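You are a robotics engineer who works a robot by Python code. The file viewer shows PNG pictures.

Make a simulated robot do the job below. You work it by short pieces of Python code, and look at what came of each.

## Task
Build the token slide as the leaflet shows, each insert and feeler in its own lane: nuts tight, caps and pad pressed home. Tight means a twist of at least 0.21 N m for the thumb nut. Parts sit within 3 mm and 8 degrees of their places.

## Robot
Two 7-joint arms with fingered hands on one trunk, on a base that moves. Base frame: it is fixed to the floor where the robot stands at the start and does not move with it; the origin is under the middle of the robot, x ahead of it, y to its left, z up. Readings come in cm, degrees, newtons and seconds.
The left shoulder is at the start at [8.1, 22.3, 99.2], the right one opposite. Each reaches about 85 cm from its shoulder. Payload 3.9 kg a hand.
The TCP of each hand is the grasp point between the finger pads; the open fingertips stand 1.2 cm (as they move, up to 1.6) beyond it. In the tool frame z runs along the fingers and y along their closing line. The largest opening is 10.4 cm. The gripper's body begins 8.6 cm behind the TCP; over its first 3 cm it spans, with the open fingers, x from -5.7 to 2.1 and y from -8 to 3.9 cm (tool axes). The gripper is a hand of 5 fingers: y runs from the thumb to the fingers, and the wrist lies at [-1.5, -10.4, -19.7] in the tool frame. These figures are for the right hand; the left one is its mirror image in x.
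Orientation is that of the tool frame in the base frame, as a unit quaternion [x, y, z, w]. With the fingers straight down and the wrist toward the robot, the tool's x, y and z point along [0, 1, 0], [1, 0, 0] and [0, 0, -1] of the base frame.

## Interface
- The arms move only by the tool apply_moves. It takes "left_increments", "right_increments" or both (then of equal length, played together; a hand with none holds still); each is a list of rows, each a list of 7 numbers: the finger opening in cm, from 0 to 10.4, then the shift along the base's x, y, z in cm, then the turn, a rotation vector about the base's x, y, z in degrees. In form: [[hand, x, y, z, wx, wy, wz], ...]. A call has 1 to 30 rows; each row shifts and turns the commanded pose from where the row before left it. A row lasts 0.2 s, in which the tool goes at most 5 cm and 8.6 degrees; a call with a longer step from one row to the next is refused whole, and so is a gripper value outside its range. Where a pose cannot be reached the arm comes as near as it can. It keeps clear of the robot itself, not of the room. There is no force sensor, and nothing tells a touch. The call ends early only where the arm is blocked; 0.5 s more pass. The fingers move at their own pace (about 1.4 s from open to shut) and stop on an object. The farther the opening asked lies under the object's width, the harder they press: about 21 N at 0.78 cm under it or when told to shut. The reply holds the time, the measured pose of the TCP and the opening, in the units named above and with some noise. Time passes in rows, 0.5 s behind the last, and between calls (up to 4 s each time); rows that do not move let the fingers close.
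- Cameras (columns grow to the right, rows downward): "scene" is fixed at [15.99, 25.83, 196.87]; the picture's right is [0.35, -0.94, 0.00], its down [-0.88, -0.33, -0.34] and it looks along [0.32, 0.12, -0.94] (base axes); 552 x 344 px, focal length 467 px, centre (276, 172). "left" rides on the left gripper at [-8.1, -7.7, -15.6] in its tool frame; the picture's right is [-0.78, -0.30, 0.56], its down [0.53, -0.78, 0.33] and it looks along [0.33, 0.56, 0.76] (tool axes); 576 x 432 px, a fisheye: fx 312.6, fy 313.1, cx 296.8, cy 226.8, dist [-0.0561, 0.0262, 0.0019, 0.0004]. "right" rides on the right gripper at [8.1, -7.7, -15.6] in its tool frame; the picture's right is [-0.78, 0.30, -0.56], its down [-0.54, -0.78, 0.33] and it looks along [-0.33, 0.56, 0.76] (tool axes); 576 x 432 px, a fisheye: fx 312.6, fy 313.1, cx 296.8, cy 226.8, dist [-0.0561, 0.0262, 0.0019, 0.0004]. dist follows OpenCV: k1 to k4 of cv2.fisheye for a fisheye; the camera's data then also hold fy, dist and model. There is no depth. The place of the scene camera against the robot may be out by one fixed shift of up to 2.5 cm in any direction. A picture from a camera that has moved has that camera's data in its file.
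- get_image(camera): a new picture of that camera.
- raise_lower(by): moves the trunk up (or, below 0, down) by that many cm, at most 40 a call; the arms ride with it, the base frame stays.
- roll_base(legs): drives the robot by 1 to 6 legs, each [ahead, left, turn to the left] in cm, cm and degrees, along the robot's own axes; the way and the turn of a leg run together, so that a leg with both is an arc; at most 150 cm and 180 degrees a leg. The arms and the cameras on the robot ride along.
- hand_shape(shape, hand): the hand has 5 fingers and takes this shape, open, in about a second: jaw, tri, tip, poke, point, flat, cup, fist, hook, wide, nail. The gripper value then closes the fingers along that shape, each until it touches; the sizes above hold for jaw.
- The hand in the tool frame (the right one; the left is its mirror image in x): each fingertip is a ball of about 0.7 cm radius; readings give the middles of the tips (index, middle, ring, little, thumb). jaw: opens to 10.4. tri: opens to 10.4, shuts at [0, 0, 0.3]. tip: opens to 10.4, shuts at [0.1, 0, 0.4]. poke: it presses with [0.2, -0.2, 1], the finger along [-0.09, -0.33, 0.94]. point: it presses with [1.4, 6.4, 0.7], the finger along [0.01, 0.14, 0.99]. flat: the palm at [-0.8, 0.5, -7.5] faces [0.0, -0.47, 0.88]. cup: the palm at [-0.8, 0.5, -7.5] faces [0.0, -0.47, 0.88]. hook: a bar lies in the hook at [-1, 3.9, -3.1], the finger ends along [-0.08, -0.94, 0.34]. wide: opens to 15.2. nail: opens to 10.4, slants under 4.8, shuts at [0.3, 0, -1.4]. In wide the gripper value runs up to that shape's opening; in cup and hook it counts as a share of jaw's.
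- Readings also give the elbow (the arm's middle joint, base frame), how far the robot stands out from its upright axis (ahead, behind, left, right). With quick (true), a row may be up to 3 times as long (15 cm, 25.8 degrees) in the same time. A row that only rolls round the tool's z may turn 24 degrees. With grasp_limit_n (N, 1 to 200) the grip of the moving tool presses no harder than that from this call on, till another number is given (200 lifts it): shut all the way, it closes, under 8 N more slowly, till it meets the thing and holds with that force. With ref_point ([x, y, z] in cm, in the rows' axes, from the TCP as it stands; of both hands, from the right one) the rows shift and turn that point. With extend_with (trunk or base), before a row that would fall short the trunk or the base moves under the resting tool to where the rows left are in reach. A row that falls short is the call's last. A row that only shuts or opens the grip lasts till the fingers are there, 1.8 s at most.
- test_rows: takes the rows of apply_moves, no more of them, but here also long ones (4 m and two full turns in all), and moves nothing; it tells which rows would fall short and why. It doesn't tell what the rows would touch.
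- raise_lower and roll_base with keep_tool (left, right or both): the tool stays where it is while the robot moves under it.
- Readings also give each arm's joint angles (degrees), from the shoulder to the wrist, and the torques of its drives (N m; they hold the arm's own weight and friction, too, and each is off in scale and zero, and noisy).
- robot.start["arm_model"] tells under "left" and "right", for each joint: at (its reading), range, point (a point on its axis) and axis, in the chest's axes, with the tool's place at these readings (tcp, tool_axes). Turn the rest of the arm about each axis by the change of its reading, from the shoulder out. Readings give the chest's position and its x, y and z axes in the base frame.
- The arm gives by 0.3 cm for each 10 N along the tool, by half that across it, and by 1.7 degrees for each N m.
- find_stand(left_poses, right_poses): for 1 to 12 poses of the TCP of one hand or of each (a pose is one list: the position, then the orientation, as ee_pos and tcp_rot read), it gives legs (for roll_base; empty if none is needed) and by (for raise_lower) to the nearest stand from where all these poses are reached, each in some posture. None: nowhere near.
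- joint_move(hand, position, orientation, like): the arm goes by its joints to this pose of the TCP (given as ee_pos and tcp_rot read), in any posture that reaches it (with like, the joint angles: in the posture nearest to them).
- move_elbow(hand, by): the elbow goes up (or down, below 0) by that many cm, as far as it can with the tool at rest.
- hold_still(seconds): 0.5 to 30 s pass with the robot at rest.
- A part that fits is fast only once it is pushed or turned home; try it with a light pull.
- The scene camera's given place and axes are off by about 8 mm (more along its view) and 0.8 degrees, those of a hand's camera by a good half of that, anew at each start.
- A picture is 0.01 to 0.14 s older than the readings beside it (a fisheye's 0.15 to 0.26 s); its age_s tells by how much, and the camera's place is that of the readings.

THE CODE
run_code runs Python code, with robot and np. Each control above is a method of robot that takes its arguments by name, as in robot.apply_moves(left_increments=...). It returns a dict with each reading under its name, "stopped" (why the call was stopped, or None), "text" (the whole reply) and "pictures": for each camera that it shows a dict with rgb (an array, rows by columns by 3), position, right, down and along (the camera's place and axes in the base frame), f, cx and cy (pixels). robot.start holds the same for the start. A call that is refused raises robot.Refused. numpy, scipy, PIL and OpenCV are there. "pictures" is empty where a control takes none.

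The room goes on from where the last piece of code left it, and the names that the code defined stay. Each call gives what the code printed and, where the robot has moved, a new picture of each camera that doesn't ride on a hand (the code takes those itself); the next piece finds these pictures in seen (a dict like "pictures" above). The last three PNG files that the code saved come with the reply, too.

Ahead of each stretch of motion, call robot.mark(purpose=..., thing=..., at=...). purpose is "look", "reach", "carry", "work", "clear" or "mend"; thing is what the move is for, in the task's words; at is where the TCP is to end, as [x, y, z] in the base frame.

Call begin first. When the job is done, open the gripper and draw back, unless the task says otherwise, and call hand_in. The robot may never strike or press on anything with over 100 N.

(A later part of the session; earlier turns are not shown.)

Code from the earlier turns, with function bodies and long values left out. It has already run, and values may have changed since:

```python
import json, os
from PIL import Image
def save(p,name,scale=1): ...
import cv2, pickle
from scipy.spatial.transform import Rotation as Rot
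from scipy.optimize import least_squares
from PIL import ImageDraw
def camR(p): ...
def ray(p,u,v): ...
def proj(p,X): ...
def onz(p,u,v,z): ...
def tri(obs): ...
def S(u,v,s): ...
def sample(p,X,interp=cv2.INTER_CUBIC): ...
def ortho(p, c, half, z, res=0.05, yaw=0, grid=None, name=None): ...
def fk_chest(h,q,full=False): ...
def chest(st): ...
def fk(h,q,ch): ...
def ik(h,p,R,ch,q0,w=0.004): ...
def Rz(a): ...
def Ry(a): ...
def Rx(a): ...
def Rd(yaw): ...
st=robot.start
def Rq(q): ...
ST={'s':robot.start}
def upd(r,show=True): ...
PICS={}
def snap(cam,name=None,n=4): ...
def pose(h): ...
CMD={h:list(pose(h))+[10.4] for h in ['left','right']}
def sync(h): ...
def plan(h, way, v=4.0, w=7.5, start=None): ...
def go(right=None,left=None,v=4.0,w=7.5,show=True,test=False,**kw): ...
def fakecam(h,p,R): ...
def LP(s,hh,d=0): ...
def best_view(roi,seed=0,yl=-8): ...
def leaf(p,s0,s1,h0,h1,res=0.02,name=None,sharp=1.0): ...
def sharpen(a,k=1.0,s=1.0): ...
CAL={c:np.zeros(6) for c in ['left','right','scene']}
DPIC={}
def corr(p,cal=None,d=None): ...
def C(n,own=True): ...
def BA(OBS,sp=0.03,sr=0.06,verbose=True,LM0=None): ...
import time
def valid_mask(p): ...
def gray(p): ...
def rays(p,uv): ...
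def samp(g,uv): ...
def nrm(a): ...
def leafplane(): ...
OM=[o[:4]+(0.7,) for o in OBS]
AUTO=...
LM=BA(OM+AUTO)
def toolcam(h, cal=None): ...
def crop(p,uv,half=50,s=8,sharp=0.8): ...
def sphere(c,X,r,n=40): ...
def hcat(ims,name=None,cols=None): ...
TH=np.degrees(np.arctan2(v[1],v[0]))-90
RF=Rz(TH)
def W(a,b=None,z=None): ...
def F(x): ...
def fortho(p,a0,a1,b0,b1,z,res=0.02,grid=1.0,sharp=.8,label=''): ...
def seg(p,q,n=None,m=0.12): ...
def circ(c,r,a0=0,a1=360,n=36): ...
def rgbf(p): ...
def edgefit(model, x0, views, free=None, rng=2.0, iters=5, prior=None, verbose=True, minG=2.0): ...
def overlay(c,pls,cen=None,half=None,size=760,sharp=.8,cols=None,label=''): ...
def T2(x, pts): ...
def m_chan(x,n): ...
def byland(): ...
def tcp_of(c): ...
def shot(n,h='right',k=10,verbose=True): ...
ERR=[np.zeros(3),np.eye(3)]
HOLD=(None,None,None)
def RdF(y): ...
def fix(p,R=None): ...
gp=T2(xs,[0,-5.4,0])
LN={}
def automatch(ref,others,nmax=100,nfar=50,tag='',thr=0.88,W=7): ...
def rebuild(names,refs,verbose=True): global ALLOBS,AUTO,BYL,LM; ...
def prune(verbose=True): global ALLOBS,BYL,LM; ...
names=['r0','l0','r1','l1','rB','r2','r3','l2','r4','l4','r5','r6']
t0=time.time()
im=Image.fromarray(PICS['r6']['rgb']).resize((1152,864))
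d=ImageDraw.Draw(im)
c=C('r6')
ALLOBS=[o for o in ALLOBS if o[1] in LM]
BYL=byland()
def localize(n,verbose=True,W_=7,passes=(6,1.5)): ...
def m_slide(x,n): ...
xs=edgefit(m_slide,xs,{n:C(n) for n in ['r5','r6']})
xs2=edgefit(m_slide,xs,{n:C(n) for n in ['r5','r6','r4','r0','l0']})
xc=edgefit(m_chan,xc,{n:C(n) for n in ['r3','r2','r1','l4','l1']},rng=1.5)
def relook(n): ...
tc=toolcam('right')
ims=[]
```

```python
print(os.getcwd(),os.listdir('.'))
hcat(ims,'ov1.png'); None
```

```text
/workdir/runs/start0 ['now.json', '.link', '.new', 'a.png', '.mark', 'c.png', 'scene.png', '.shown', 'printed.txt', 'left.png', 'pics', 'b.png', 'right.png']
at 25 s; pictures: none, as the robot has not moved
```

```python
print([(f,os.path.getsize(f),round(time.time()-os.path.getmtime(f))) for f in os.listdir('.')])
```

```text
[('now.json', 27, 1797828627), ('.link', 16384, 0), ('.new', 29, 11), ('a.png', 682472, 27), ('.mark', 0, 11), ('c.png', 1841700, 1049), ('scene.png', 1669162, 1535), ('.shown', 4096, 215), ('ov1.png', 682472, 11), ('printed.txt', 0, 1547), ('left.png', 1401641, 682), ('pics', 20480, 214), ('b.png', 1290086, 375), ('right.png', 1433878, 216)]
at 25 s; pictures: none, as the robot has not moved
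```

View /workdir/runs/start0/ov1.png

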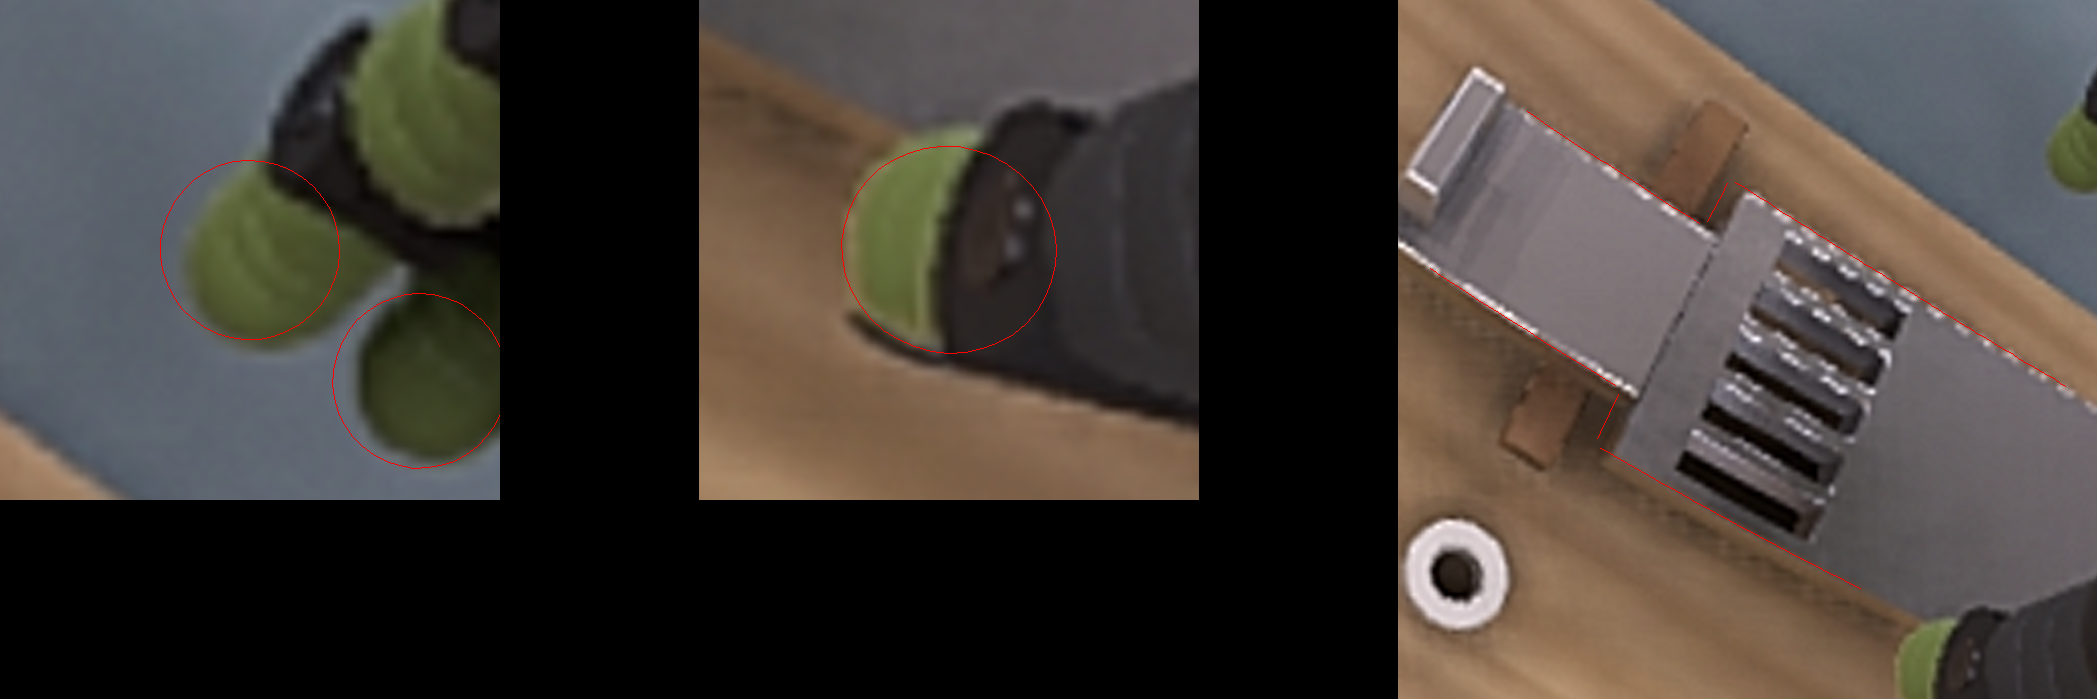

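```python
import scipy.sparse as sps, scipy.sparse.linalg as spl
TIPOBS=[]
tcA=toolcam('right',np.array([0.17,0.05,-0.70,0.29,0.05,0.05])); tcB=toolcam('right')
for tcx,tips,offs in [(tcB,PICS['r6']['st']['right_fingertips'],[(1.8,2.0),(2,0),(.2,-1.3)]),(tcA,[[0.9,5.81,0.34],[-0.88,5.81,0.56],0,0,[0,-5.81,0.19]],[(.4,-1.7),(1.1,-2.2),(-1.2,0)]),(tcA,st['right_fingertips'],[(-.4,-2.7),(1,-2.8),(-1.4,-.3)])]:
    for k,o in zip((0,1,4),offs): TIPOBS.append((np.array(tips[k],float),proj(tcx,np.array(tips[k],float))+o))
def BA(OBS,sp=0.08,sr=0.15,verbose=True,LM0=None,iters=12):
    cnt={}
    for o in OBS: cnt[o[1]]=cnt.get(o[1],0)+1
    OBS=[o for o in OBS if cnt[o[1]]>=2]
    pics=sorted({o[0] for o in OBS}); lms=sorted({o[1] for o in OBS}); li={l:i for i,l in enumerate(lms)}; cams=['left','right','scene']
    x=np.r_[np.concatenate([CAL[c] for c in cams]),np.concatenate([DPIC.get(n,np.zeros(6)) for n in pics]),np.array([LM0[l] for l in lms]).ravel()]
    G={}
    for o in OBS: G.setdefault(o[0],[]).append((li[o[1]],o[2],o[3],o[4]))
    G={n:(np.array(g)[:,0].astype(int),np.array(g)[:,1:3],np.array(g)[:,3]) for n,g in G.items()}
    o1=18;o2=18+6*len(pics); X00=x[o2:].copy()
    pw=np.r_[np.tile([.5]*6,2),[2]*3,[1]*3,np.concatenate([(np.array([sp]*3+[sr]*3)*PICS[n].get('loose',1) if PICS[n]['cam']!='scene' else np.ones(6)*1e-3) for n in pics])]
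    TX=np.array([t[0] for t in TIPOBS]);TU=np.array([t[1] for t in TIPOBS]); tipf=lambda cal:((proj(toolcam('right',cal),TX)-TU)/1.5).ravel()
    def lin(x,jac=True):
        X=x[o2:].reshape(-1,3); R=[];rows=[];cols=[];vals=[];k0=0;cost=0
        for i,n in enumerate(pics):
            k=cams.index(PICS[n]['cam']); cal=x[6*k:6*k+6]; d=x[o1+6*i:o1+6*i+6]; idx,uv,sg=G[n]; c=corr(PICS[n],cal,d); u0=proj(c,X[idx])
            e=(u0-uv)/sg[:,None]; m2=(e*e).sum(1); cost+=(2*np.log1p(m2/2)).sum()
            if not jac: continue
            w=np.sqrt(1/(1+m2/2))[:,None]; R.append((e*w).ravel()); rr=k0+np.arange(2*len(idx)); h=1e-4
            for j in range(15):
                if j<6: u=proj(corr(PICS[n],cal+h*np.eye(6)[j],d),X[idx]); cc=np.full(len(rr),6*k+j)
                elif j<12: u=proj(corr(PICS[n],cal,d+h*np.eye(6)[j-6]),X[idx]); cc=np.full(len(rr),o1+6*i+j-6)
                else: u=proj(c,X[idx]+h*np.eye(3)[j-12]); cc=np.repeat(o2+3*idx+j-12,2)
                rows.append(rr);cols.append(cc);vals.append(((u-u0)/h/sg[:,None]*w).ravel())
            k0+=len(rr)
        pr=np.r_[x[:o2]/pw,(x[o2:]-X00)/100]; t0=tipf(x[6:12]); cost+=(pr**2).sum()+(t0**2).sum()
        if not jac: return cost
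        R+=[pr,t0]; rows.append(k0+np.arange(len(x)));cols.append(np.arange(len(x)));vals.append(np.r_[1/pw,np.full(len(x)-o2,.01)]); k0+=len(x)
        for j in range(6): rows.append(k0+np.arange(len(t0)));cols.append(np.full(len(t0),6+j));vals.append((tipf(x[6:12]+1e-4*np.eye(6)[j])-t0)/1e-4)
        return cost,np.concatenate(R),sps.csr_matrix((np.concatenate(vals),(np.concatenate(rows),np.concatenate(cols))))
    lam=1e-8
    for it in range(iters):
        c0,r,J=lin(x); H=(J.T@J).tocsr(); g=J.T@r; A=H[:o2,:o2].toarray(); B=H[:o2,o2:]; D=H[o2:,o2:].tobsr((3,3)); D.sort_indices()
        while True:
            Di=sps.bsr_matrix((np.linalg.inv(D.data+lam*D.data*np.eye(3)),D.indices,D.indptr)); Sx=A+lam*np.diag(np.diag(A))-(B@Di@B.T).toarray()
            dc=np.linalg.solve(Sx,-g[:o2]+B@(Di@g[o2:])); dx=np.r_[dc,Di@(-g[o2:]-B.T@dc)]; c1=lin(x+dx,False)
            if c1<=c0 or lam>10: break
            lam*=30
        x=x+dx; lam=max(lam/30,1e-10)
        if c0-c1<2e-5*c0: break
    for k,c in enumerate(cams): CAL[c]=x[6*k:6*k+6]
    for i,n in enumerate(pics): DPIC[n]=x[o1+6*i:o1+6*i+6]
    L={l:x[o2+3*i:o2+3*i+3] for l,i in li.items()}; sd=np.sqrt(np.diag(np.linalg.inv(Sx)))
    if verbose:
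        print('cost',round(c1,1),'obs',len(OBS),'iters',it,'tip rms px %.2f'%(1.5*np.sqrt(np.mean(tipf(CAL['right'])**2))))
        for k,c in enumerate(cams[:2]): print(c,CAL[c],sd[6*k:6*k+6])
        if verbose>1:
            for n in pics:
                idx,uv,sg=G[n]; e=np.linalg.norm(proj(C(n),x[o2:].reshape(-1,3)[idx])-uv,axis=1); print(n,len(idx),'med %.2f'%np.median(e),DPIC[n])
    return L
old={k:LM[k].copy() for k in ['fixFL','fixFR','fixNL','fixNR','spA','nutB']}
t0=time.time(); LM=BA(ALLOBS,LM0=LM,verbose=2); print(time.time()-t0); BYL=byland()
sh=np.mean([F(LM[k])-F(old[k]) for k in old],0); print(sh)
xs=edgefit(m_slide,xs2+np.r_[sh,0,0,0,0],{n:C(n) for n in ['r5','r6','r4','r0','l0']})
xc=edgefit(m_chan,xc+[sh[1],sh[1],sh[2],sh[2],sh[0],sh[0],0],{n:C(n) for n in ['r3','r2','r1','l4','l1']},rng=1.5)
relook('r6')
overlay(C('r6'),m_slide(xs,'r6'),size=800).save('a.png')
```

```text
cost 1157.6 obs 4297 iters 2 tip rms px 0.89
left [-0.05 -0.2   0.42 -0.46  0.09  0.1 ] [0.1  0.08 0.1  0.1  0.1  0.09]
right [ 0.21  0.11 -0.48  0.05  0.02  0.09] [0.04 0.05 0.11 0.09 0.08 0.09]
l0 491 med 0.09 [-0.08  0.01 -0.01  0.08 -0.01  0.03]
l1 354 med 0.06 [ 0.07 -0.07  0.03 -0.03 -0.   -0.08]
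l2 223 med 0.07 [ 0.    0.09  0.02  0.08  0.02 -0.09]
l3 6 med 0.19 [ 0.01 -0.01  0.07 -0.2  -0.11  0.63]
l4 217 med 0.05 [ 0.01 -0.02 -0.05 -0.11  0.12  0.07]
r0 349 med 0.06 [-0.02  0.03  0.03 -0.07 -0.13  0.08]
r1 588 med 0.08 [-0.05 -0.21  0.07 -0.02 -0.04  0.14]
r2 452 med 0.08 [-0.11  0.04  0.15  0.04 -0.08  0.07]
r3 454 med 0.05 [ 0.03  0.   -0.09 -0.01 -0.05  0.06]
r4 455 med 0.07 [-0.06  0.49  0.02  0.04 -0.   -0.04]
r5 349 med 0.08 [-0.05 -0.01  0.    0.1  -0.05  0.08]
r6 179 med 0.04 [ 0.15  0.17 -0.   -0.06  0.25 -0.49]
rB 160 med 0.10 [-0.14 -0.11 -0.2  -0.12 -0.02  0.01]
s2 20 med 0.28 [-0. -0.  0.  0.  0.  0.]
0.5114414691925049
[-0.01  0.07 -0.05]
fit [ 21.81 -38.21  92.67   2.55  15.88   5.62   3.41] sd [0.01 0.01 0.01 0.04 0.01 0.01 0.01] rms 0.21
fit [ 7.27 -8.71 93.17 93.13  5.09 -5.09  0.05] sd [0.01 0.01 0.01 0.01 0.01 0.   0.04] rms 0.24
 tcp(F) [ 22.18 -43.22  97.41] yaw(F) 2.36 z axis(F) [-0.13 -0.07] seen-cmd [0.07 0.15 0.04] [-0.09  0.12 -0.24]
at 25 s; pictures: a.png
```

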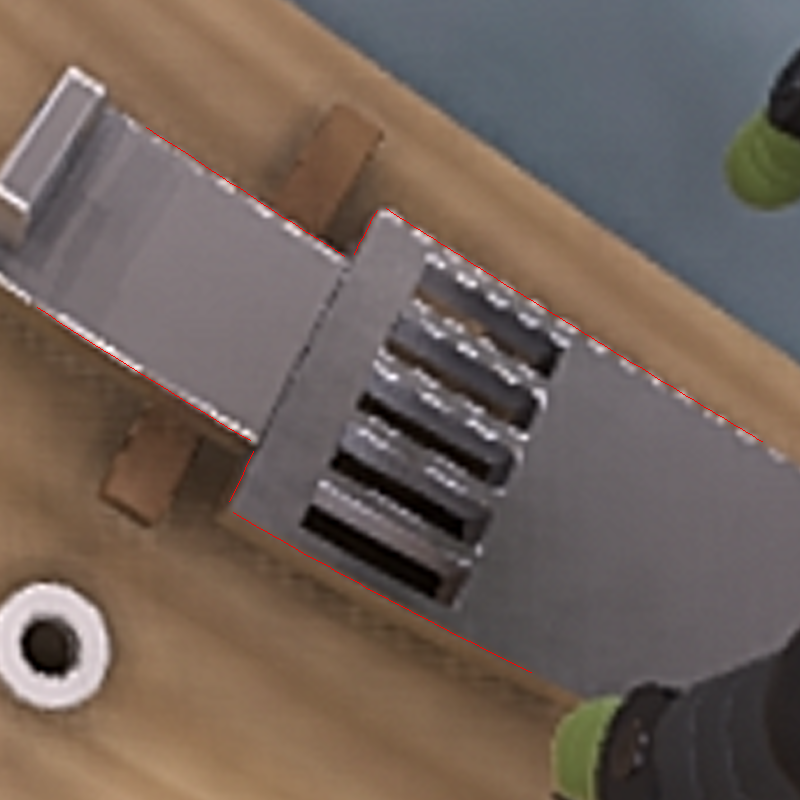

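```python
gp=T2(xs,[0,-5.45,0]); gp[2]=92.87
p_,R_=fix(gp,RdF(xs[3]))
go(right=[(p_+[0,0,1.2],R_,6.8,3.5),(p_,R_,6.8,1.2),HOLD])
go(right=[(None,None,4.6),HOLD]); print(ST['s']['right_fingertips'])
c=shot('r7')
robot.mark(purpose='carry',thing='slide',at=list(W(0,1.8,94)))
go(right=[(p_+[0,0,1],None,None,1),(p_+[0,0,6],None,None,2.5),HOLD,HOLD]); print(ST['s']['right_fingertips'])
c=shot('r8')
hcat([crop(PICS[n],(240,270),130,3.3)[0] for n in ['r7','r8']],'a.png'); None
```

```text
right t 25.6 pos [74.32 24.47 92.86] err [0.06 0.08 0.03] roterr [0.   0.05 0.08] w 6.68 q [ 66.  62. -73.  93.  55. -56.  42.] elb [ 41.   2. 115.]
right t 28.0 pos [74.33 24.46 92.86] err [0.07 0.07 0.03] roterr [ 0.02 -0.11  0.08] w 4.96 q [ 66.  63. -73.  93.  55. -56.  42.] elb [ 41.   1. 115.]
[[0.85, 3.06, 0.48], [-0.81, 3.07, 0.42], [-2.48, -0.46, -6.52], [-3.68, -0.63, -6.98], [-0.04, -3.51, 0.3]]
r7 landmarks 224 near 57 med 0.30 d [-0.14  0.02  0.08  0.12 -0.07 -0.  ] sd [0.   0.01 0.01]
 tcp(F) [ 21.91 -43.67  92.9 ] yaw(F) 2.88 z axis(F) [0.29 0.03] seen-cmd [-0.08  0.12  0.07] [-0.02 -0.16  0.09] seen-read [-0.15  0.05  0.04]
right t 29.1 pos [74.29 24.37 98.77] err [ 0.03 -0.02 -0.06] roterr [0.   0.05 0.08] w 4.96 q [ 73.  64. -71.  95.  60. -63.  39.] elb [ 42.   1. 117.]
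[[0.85, 3.06, 0.48], [-0.91, 3.09, 0.41], [-2.52, -0.43, -6.52], [-3.68, -0.63, -6.98], [-0.04, -3.51, 0.3]]
r8 landmarks 291 near 84 med 0.21 d [-0.15 -0.14 -0.36  0.1  -0.31  0.16] sd [0.   0.01 0.01]
 tcp(F) [ 21.91 -43.7   98.55] yaw(F) 2.89 z axis(F) [0.39 0.11] seen-cmd [-0.06  0.09 -0.28] [ 0.07 -0.25  0.1 ] seen-read [-0.1   0.11 -0.22]
at 29 s; pictures: scene, a.png
```

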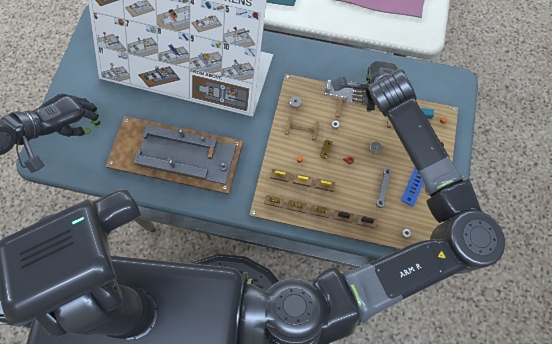

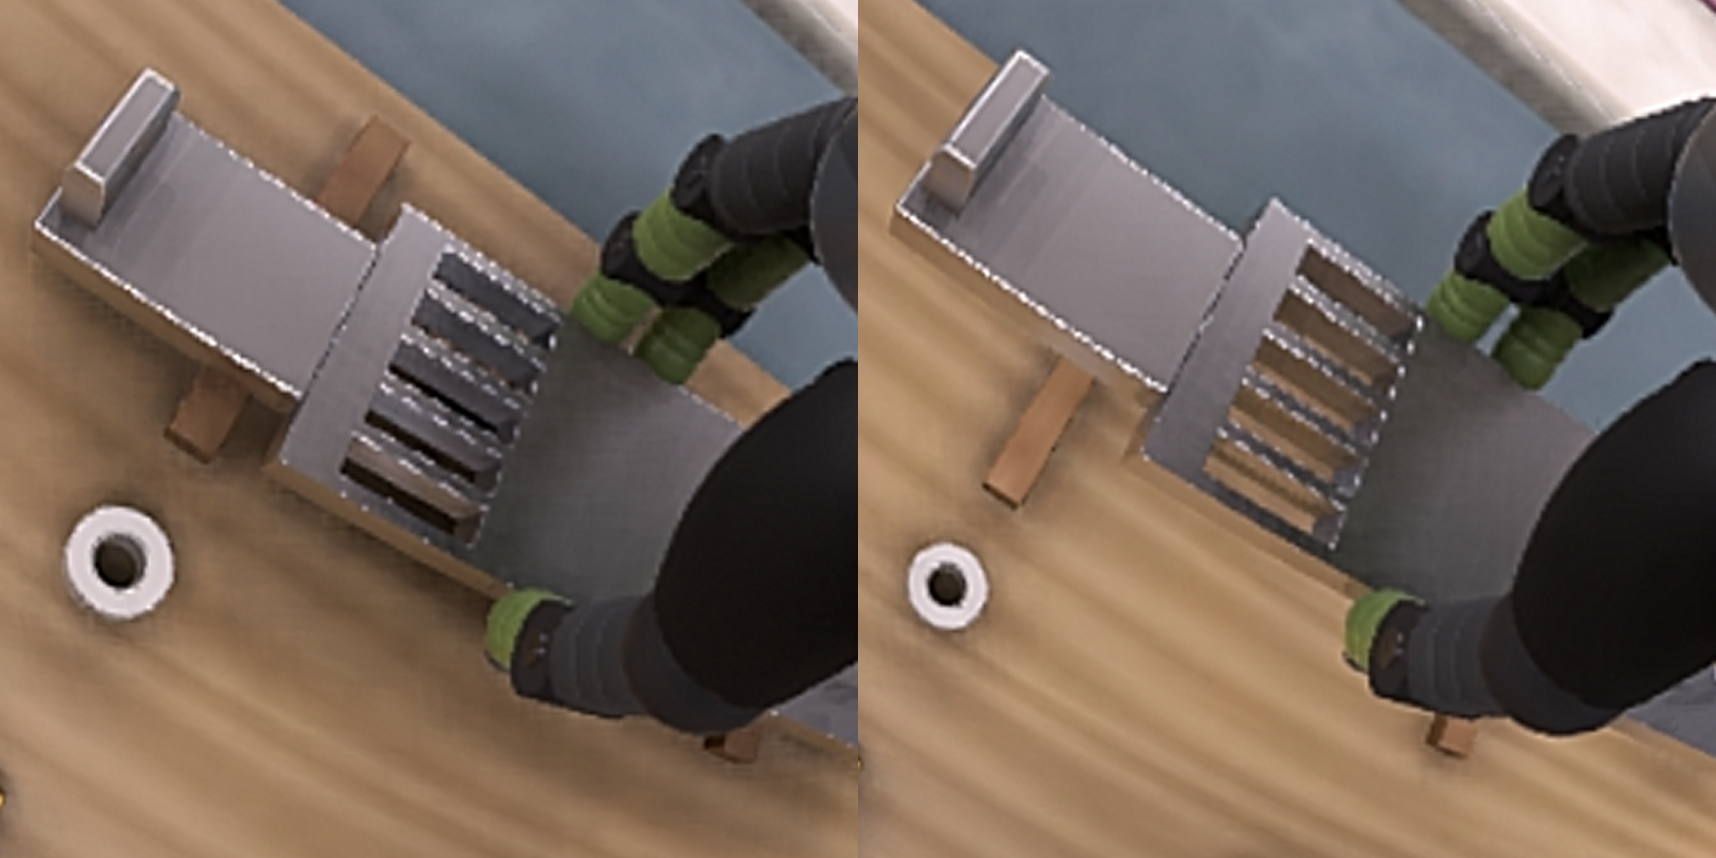

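```python
go(right=[(W(12,-32,102.5),RdF(1.5),None,3),(W(0,1.7,102),RdF(0),None,4),HOLD,HOLD,HOLD])
c=shot('r9'); l=shot('l5','left')
hcat([crop(c,(230,260),200,2.2)[0],crop(l,(420,130),150,2.93,1.2)[0]],'a.png'); None
```

```text
right t 33.8 pos [ 46.33  66.51 102.04] err [0.04 0.05 0.04] roterr [ 0.23  0.26 -0.3 ] w 4.96 q [  94.   -2.  -92.  103.   58. -101.  110.] elb [ 50.  36. 123.]
r9 landmarks 258 near 152 med 0.18 d [-0.06  0.    0.07  0.   -0.03  0.09] sd [0.01 0.01 0.01]
 tcp(F) [ -0.     1.75 102.02] yaw(F) -0.12 z axis(F) [-0.23  0.17] seen-cmd [-0.01  0.05  0.02] [ 0.13  0.25 -0.12] seen-read [-0.05  0.01 -0.02]
l5 landmarks 168 near 124 med 0.10 d [-0.04 -0.04  0.11 -0.03  0.01 -0.01] sd [0.01 0.01 0.01]
at 34 s; pictures: scene, a.png
```

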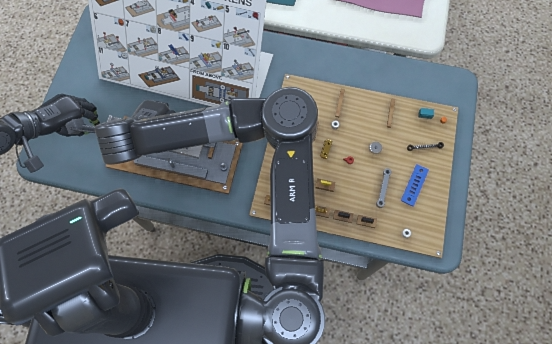

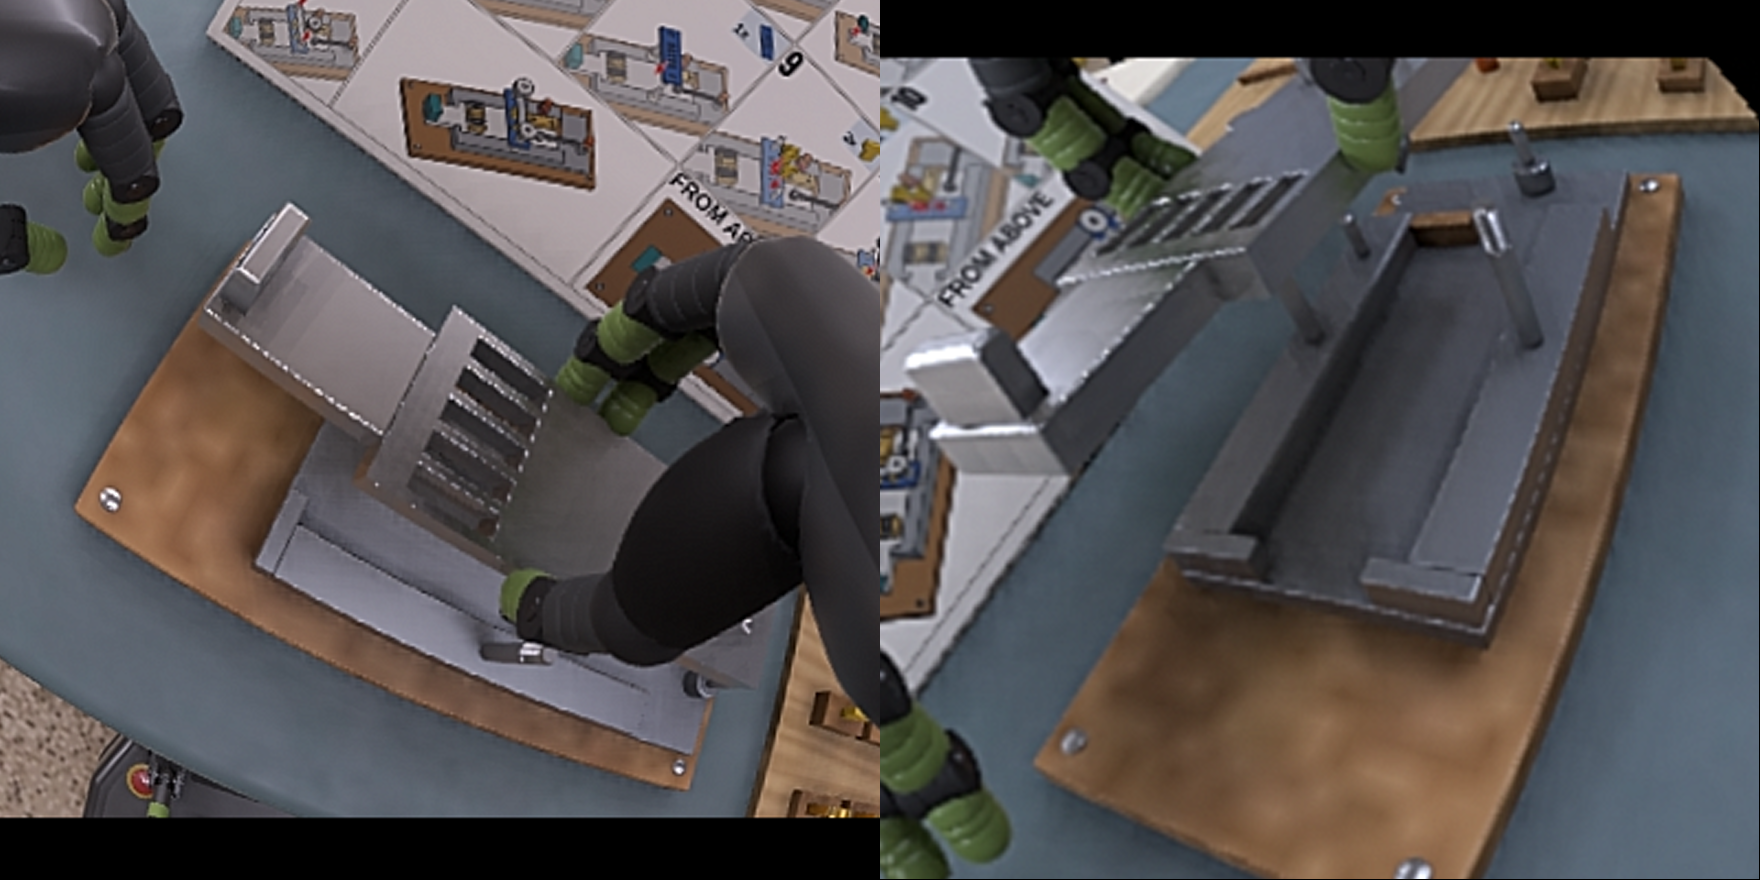

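```python
def T6(x,pts):  # a,b,z,yaw,rot about a,rot about b
    return W(np.asarray(pts,float)@(Rz(x[3])@Rx(x[4])@Ry(x[5])).T+np.array(x[:3]))
SL=dict(L=15.86,w=2.805,h=1.705)
def m_sl6(x,n):
    HL,T,s0,s1=x[6:10]; w=SL['w'];h=SL['h'];L=SL['L']
    if n[0]=='r':
        E=[seg((w,0,0),(w,-3.8,0),25),seg((-w,0,0),(-w,-4.3,0),25),seg((w,0,0),(h,0,0),8),seg((-w,0,0),(-h,0,0),8),seg((h,0,0),(h,4.2,0),25),seg((-h,0,0),(-h,HL,0),30),seg((-h,HL,0),(-1.1,HL,0),4),seg((w,-7,0),(w,-8.5,0),10),seg((-h,1,-T),(-h,HL,-T),20)]
        E+=[seg((a-.33,s0,0),(a+.33,s0,0),4,0.02) for a in (-2.06,-1.03,0,1.03,2.06)]
    else:
        E=[seg((-w,0,0),(-w,-4,0),20),seg((-w,0,-T),(-w,-4,-T),20),seg((-h,0,0),(-h,HL,0),25),seg((-h,0,-T),(-h,HL,-T),25),seg((-h,HL,0),(h,HL,0),15),seg((-h,HL,-T),(h,HL,-T),15),seg((-h,HL,0),(-h,HL,-T),6),seg((h,HL,0),(h,HL,-T),6),seg((h,0,0),(h,2.5,0),12),seg((w,0,0),(w,-3,0),12),seg((-w,0,0),(-w,0,-T),6)]
    return [T6(x,e) for e in E]
x7=edgefit(m_sl6,list(xs[:4])+[0,0,5.45,1.2,-1.05,-3.7],{'r7':C('r7')},free=[0,1,3,6,7,8],rng=3)
x9=np.r_[0,7.1,102.05,-0.3,2,0,x7[6:]]
x9=edgefit(m_sl6,x9,{'r9':C('r9')},free=[0,1,2,3,4,5],rng=5)
x9=edgefit(m_sl6,x9,{'r9':C('r9'),'l5':C('l5')},free=[0,1,2,3,4,5,7],rng=4)
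hcat([overlay(C('r7'),m_sl6(x7,'r7'),size=590),overlay(C('r9'),m_sl6(x9,'r9'),size=590),overlay(C('l5'),m_sl6(x9,'l5'),size=590)],'a.png'); None
```

```text
fit [ 21.53 -38.26  92.67   3.23   0.     0.     5.46  -0.01  -1.09  -3.7 ] sd [0.   0.01 0.07 0.02 0.02 0.01] rms 0.28
fit [ -0.05   7.18 102.23  -0.35   5.33   1.3    5.46  -0.01  -1.09  -3.7 ] sd [0.02 0.01 0.05 0.15 0.32 0.36] rms 0.19
fit [ -0.08   7.18 102.31  -0.19   5.77   1.45   5.46   0.    -1.09  -3.7 ] sd [0.01 0.01 0.01 0.09 0.11 0.12 0.01] rms 0.38
at 34 s; pictures: a.png
```

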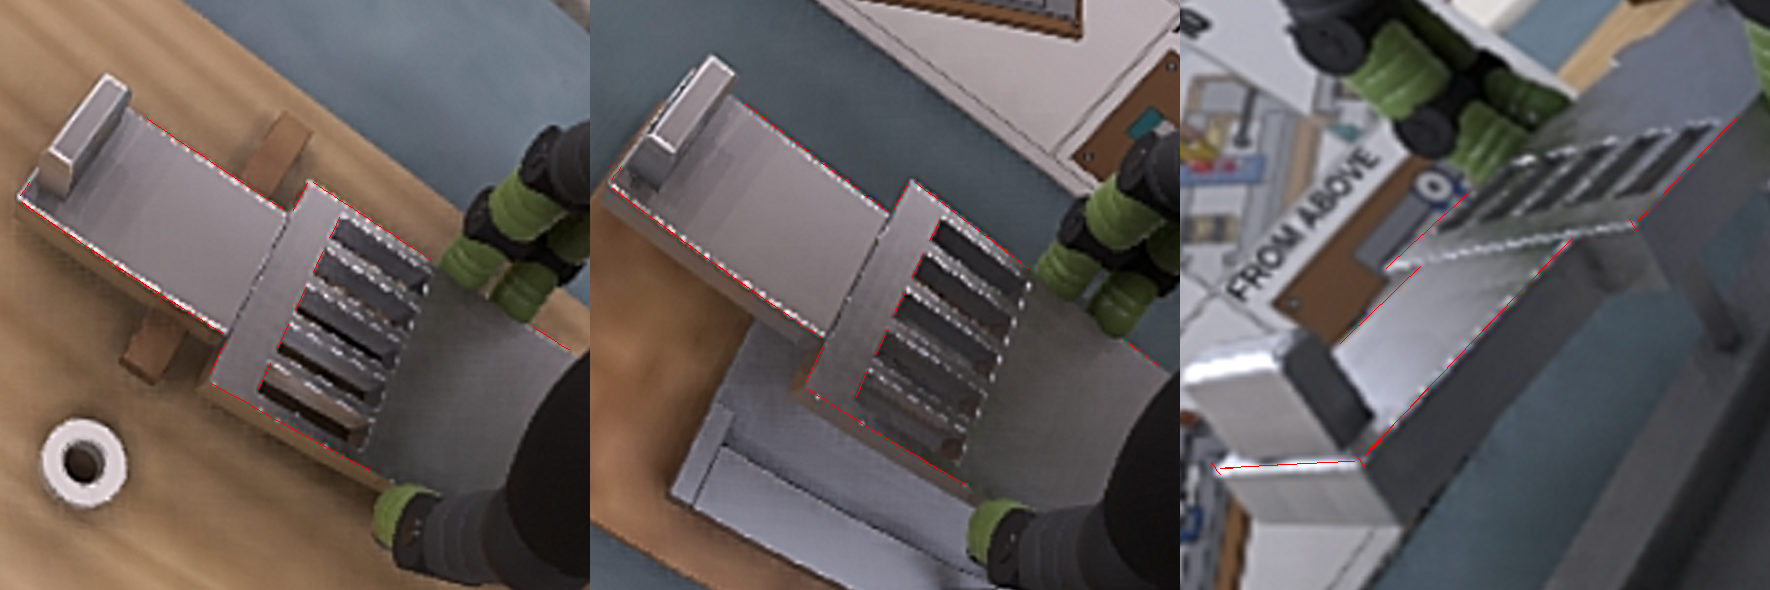

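```python
def m_sl6(x,n):
    HL,T,s0,dz=x[6:10]; w=SL['w'];h=SL['h'];L=SL['L']
    if n[0]=='r':
        E=[seg((w,0,0),(w,-3.8,0),25),seg((-w,0,0),(-w,-4.3,0),25),seg((w,0,0),(h,0,0),8),seg((-w,0,0),(-h,0,0),8),seg((h,0.2,dz),(h,4.2,dz),25),seg((-h,0,dz),(-h,HL,dz),30),seg((-h,HL,dz),(-1.1,HL,dz),4),seg((w,-7,0),(w,-8.5,0),10),seg((-h,1,-T),(-h,HL,-T),20),seg((-w,-13,0),(-w,-L,0),14)]
        E+=[seg((a-.33,s0,0),(a+.33,s0,0),4,0.02) for a in (-2.06,-1.03,0,1.03,2.06)]
    else:
        E=[seg((-w,0,0),(-w,-4,0),20),seg((-w,0,-T),(-w,-4,-T),20),seg((-h,0,dz),(-h,HL,dz),25),seg((-h,0,-T),(-h,HL,-T),25),seg((-h,HL,dz),(h,HL,dz),15),seg((-h,HL,-T),(h,HL,-T),15),seg((-h,HL,dz),(-h,HL,-T),6),seg((h,HL,dz),(h,HL,-T),6),seg((h,1.2,dz),(h,3,dz),12),seg((w,0,0),(w,-2,0),12),seg((-w,0,0),(-w,0,-T),6),seg((-w,0,0),(w,0,0),20)]
    return [T6(x,e) for e in E]
x9[7]=1.2;x9[9]=-0.05
x9=edgefit(m_sl6,x9,{'r9':C('r9'),'l5':C('l5')},free=[0,1,2,3,4,5,6,7,8,9],rng=2)
hcat([overlay(C('r9'),m_sl6(x9,'r9'),size=850),overlay(C('l5'),m_sl6(x9,'l5'),size=850)],'a.png'); None
```

```text
fit [ -0.08   7.18 102.3   -0.35   5.47   1.44   5.52   1.07  -1.07  -0.01] sd [0.01 0.01 0.01 0.07 0.15 0.11 0.01 0.01 0.01 0.01] rms 0.29
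at 34 s; pictures: a.png
```

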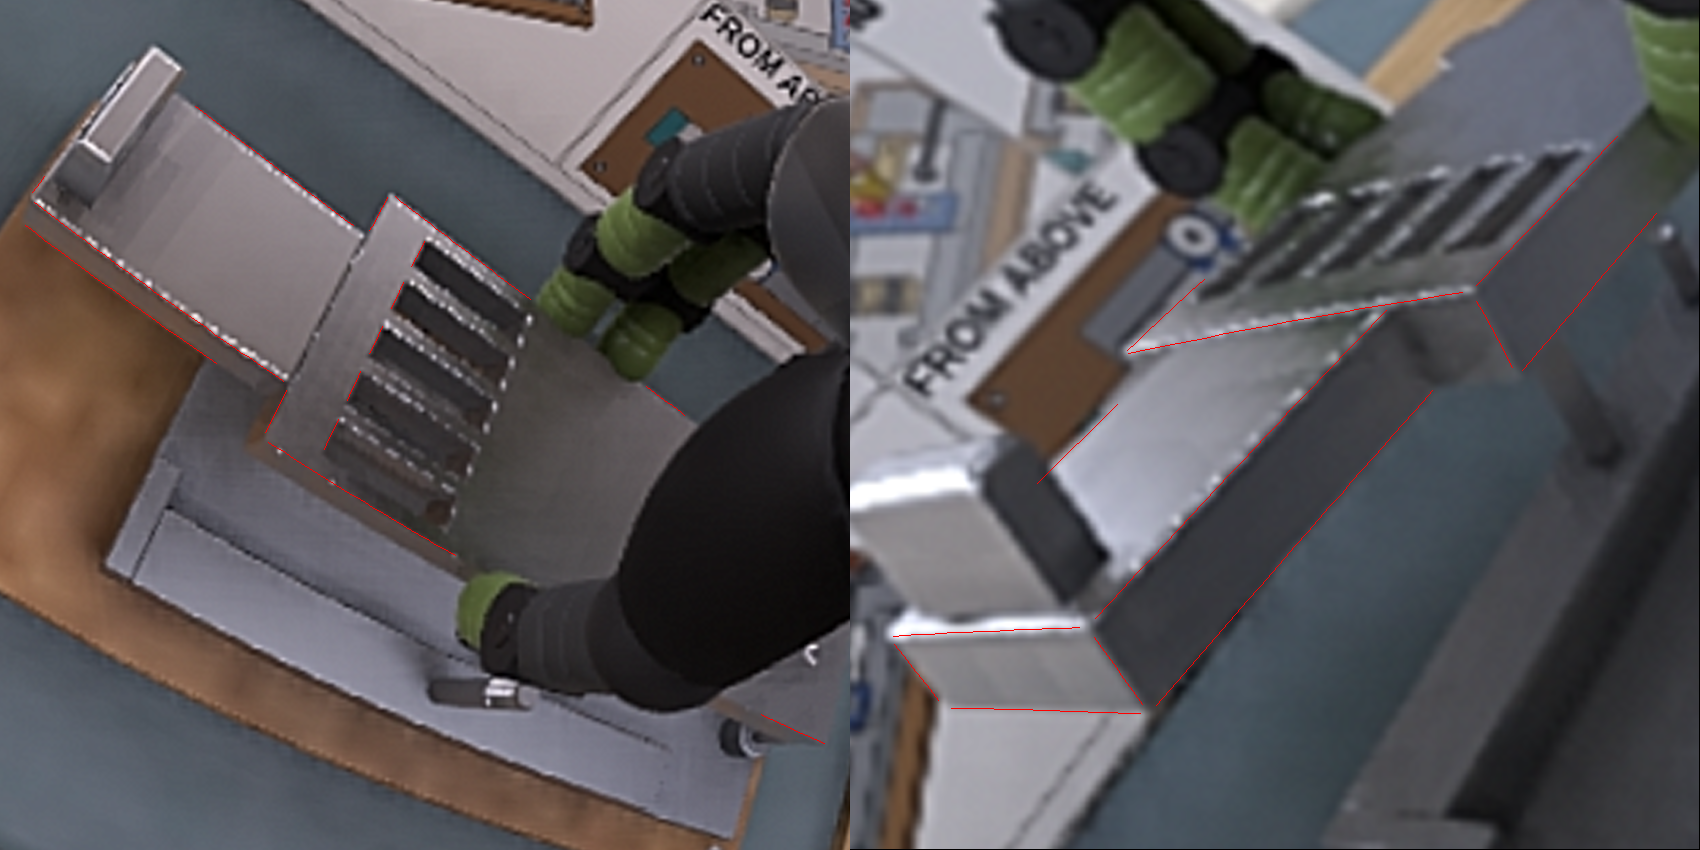

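```python
def P6(x): return W(np.array(x[:3])), RF@Rz(x[3])@Rx(x[4])@Ry(x[5])
def aim(now,tgt):
    # commanded pose that takes the held part from pose now to pose tgt, from the present commanded pose
    p0,Ra=P6(now); p1,Rb=P6(tgt); D=Rb@Ra.T; t=CMD['right'][0]+ERR[0]
    return p1+D@(t-p0)-ERR[0], D@CMD['right'][1]
p_,R_=aim(x9,[0,7.3,96.0,0.05,3,0])
go(right=[(p_+[0,0,3],R_,None,2.5),(p_,R_,None,1.5),HOLD,HOLD])
c=shot('r10'); l=shot('l6','left')
x10=np.r_[0,7.3,96.0,0.05,3,0,x9[6:]]
x10=edgefit(m_sl6,x10,{'r10':c,'l6':l},free=[0,1,2,3,4,5],rng=3)
hcat([overlay(c,m_sl6(x10,'r'),size=850),overlay(l,m_sl6(x10,'l'),cen=(440,130),half=110,size=850)],'a.png'); None
```

```text
right t 35.1 pos [46.56 66.57 95.93] err [ 0.17 -0.02 -0.  ] roterr [ 0.18  0.07 -0.27] w 4.96 q [  84.   -4.  -96.  101.   48. -102.  109.] elb [ 50.  37. 118.]
r10 landmarks 194 near 139 med 0.16 d [ 0.07 -0.29  0.14  0.    0.05  0.08] sd [0.01 0.01 0.01]
 tcp(F) [ 0.2   1.71 96.01] yaw(F) 0.14 z axis(F) [ 1.42 -2.35] seen-cmd [ 0.1  -0.09  0.08] [ 0.12  0.03 -0.19] seen-read [-0.07 -0.07  0.08]
l6 landmarks 169 near 120 med 0.09 d [-0.03 -0.03  0.11 -0.02  0.01 -0.01] sd [0.01 0.01 0.01]
fit [ 0.1   7.11 96.16  0.    4.12  0.06  5.52  1.07 -1.07 -0.01] sd [0.01 0.01 0.01 0.09 0.17 0.16] rms 0.23
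at 35 s; pictures: scene, a.png
```

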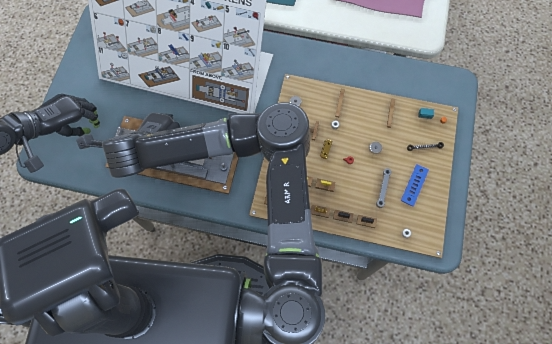

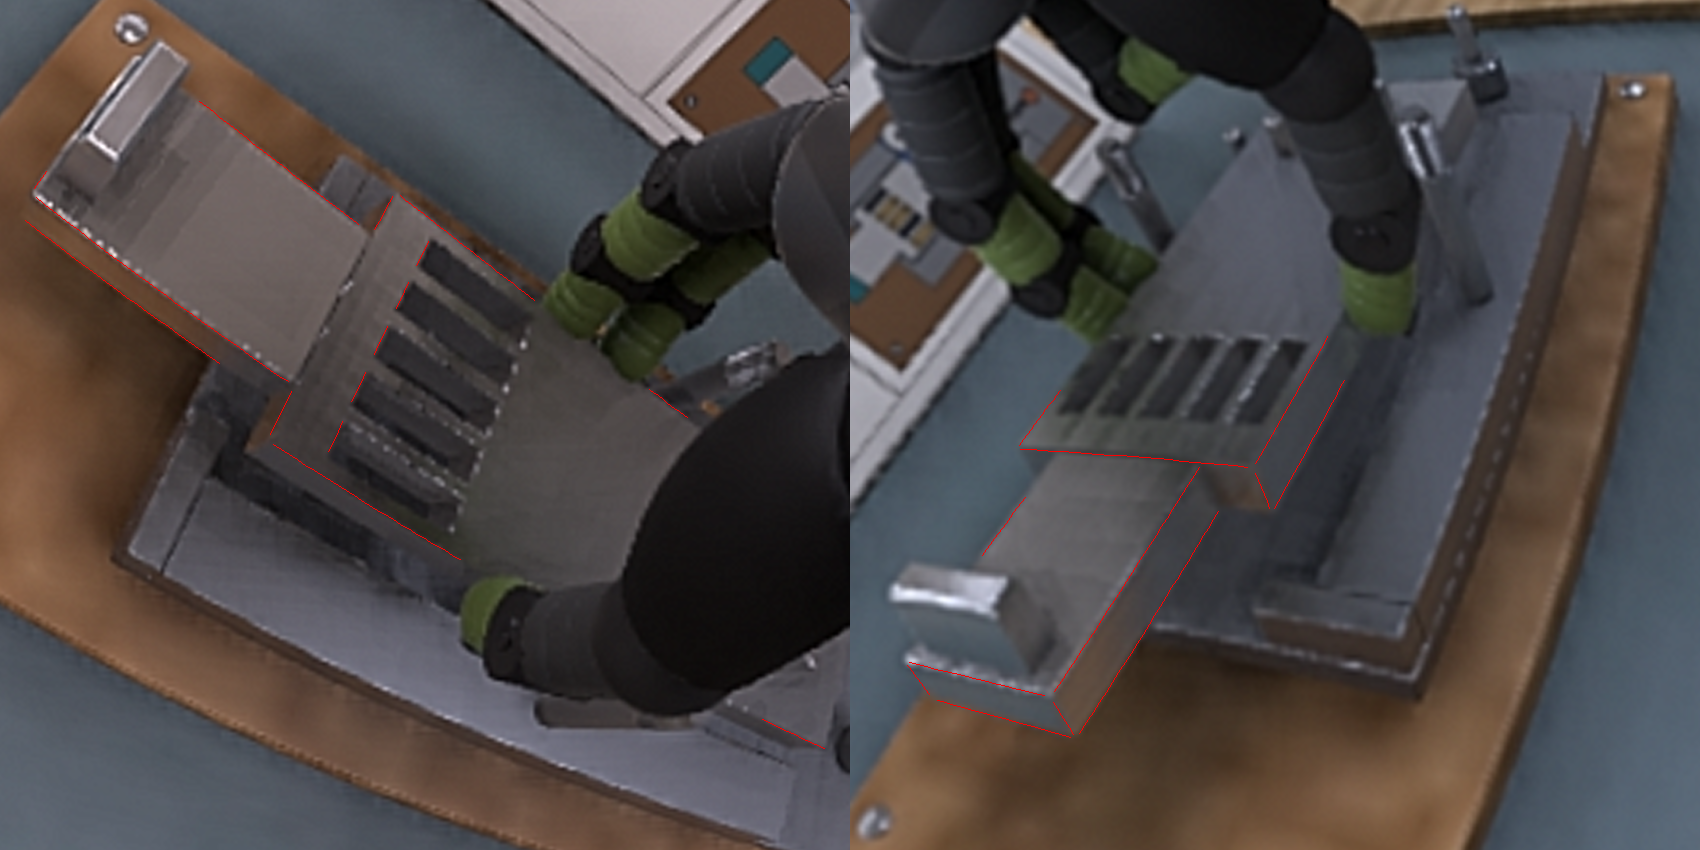

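```python
p_,R_=aim(x10,[0,7.35,94.55,0.05,3.3,0])
go(right=[(p_+[0,0,1.0],R_,None,1),(p_,R_,None,.5),HOLD,HOLD])
c=shot('r11'); l=shot('l7','left')
x11=np.r_[0,7.35,94.55,0.05,3.5,0,x9[6:]]
x11=edgefit(m_sl6,x11,{'r11':c,'l7':l},free=[0,1,2,3,4,5],rng=2.5)
hcat([overlay(c,m_sl6(x11,'r'),size=850),overlay(l,m_sl6(x11,'l'),cen=(440,130),half=110,size=850)],'a.png'); None
```

```text
right t 36.1 pos [46.38 66.74 94.47] err [ 0.12 -0.08  0.07] roterr [ 0.27  0.1  -0.4 ] w 4.96 q [  83.   -5.  -97.   99.   46. -102.  109.] elb [ 49.  37. 117.]
r11 landmarks 165 near 133 med 0.15 d [-0.09 -0.19  0.08  0.02 -0.03  0.03] sd [0.01 0.01 0.01]
 tcp(F) [ 0.13  1.97 94.56] yaw(F) 0.13 z axis(F) [ 1.64 -3.02] seen-cmd [ 0.12 -0.07  0.17] [ 0.29 -0.12 -0.25] seen-read [0.01 0.01 0.09]
l7 landmarks 167 near 118 med 0.09 d [-0.04 -0.02  0.09 -0.05  0.04  0.  ] sd [0.01 0.01 0.01]
fit [ 0.07  7.34 94.53 -0.14  3.11 -0.79  5.52  1.07 -1.07 -0.01] sd [0.01 0.01 0.02 0.09 0.17 0.16] rms 0.25
at 36 s; pictures: scene, a.png
```

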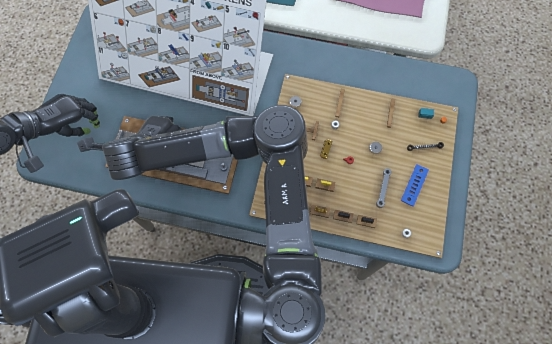

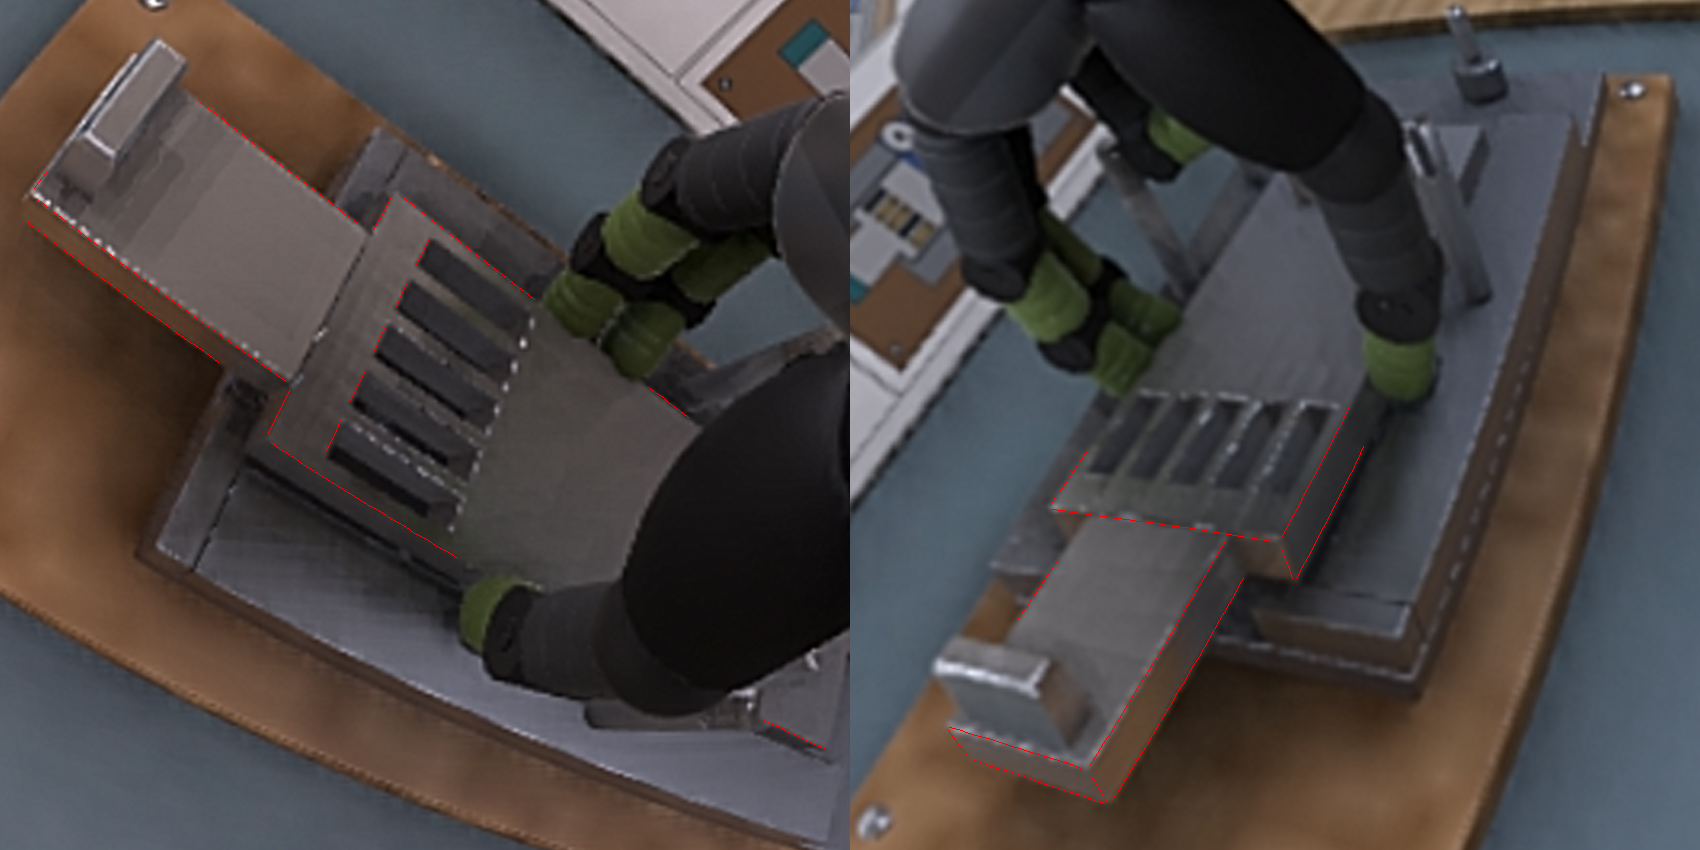

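```python
p_,R_=aim(x11,[0,7.09,94.53,-0.05,3.11,-.79])
go(right=[(p_,R_,None,.15),(p_-[0,0,.33],R_,None,.2),HOLD,HOLD])
c=shot('r12'); l=shot('l8','left')
x12=np.r_[0,7.1,94.2,0.05,3.1,0,x9[6:]]
x12=edgefit(m_sl6,x12,{'r12':c,'l8':l},free=[0,1,2,3,4,5],rng=2)
hcat([overlay(c,m_sl6(x12,'r'),size=850),overlay(l,m_sl6(x12,'l'),cen=(440,130),half=110,size=850)],'a.png'); None
```

```text
right t 37.6 pos [46.29 66.57 94.36] err [0.06 0.01 0.3 ] roterr [ 0.4   0.43 -0.49] w 4.96 q [  81.   -4.  -95.  100.   44. -103.  107.] elb [ 49.  37. 116.]
r12 landmarks 163 near 132 med 0.14 d [ 0.01 -0.1  -0.04 -0.05 -0.13  0.06] sd [0.01 0.01 0.01]
 tcp(F) [ 0.08  1.81 94.55] yaw(F) 0.17 z axis(F) [ 1.21 -2.8 ] seen-cmd [0.12 0.03 0.49] [ 0.45  0.34 -0.3 ] seen-read [0.06 0.02 0.19]
l8 landmarks 170 near 118 med 0.08 d [-0.05 -0.01  0.12 -0.05  0.01 -0.01] sd [0.01 0.01 0.01]
fit [ 0.03  7.18 94.51 -0.29  3.69 -0.29  5.52  1.07 -1.07 -0.01] sd [0.01 0.01 0.02 0.09 0.18 0.17] rms 0.27
at 38 s; pictures: scene, a.png
```

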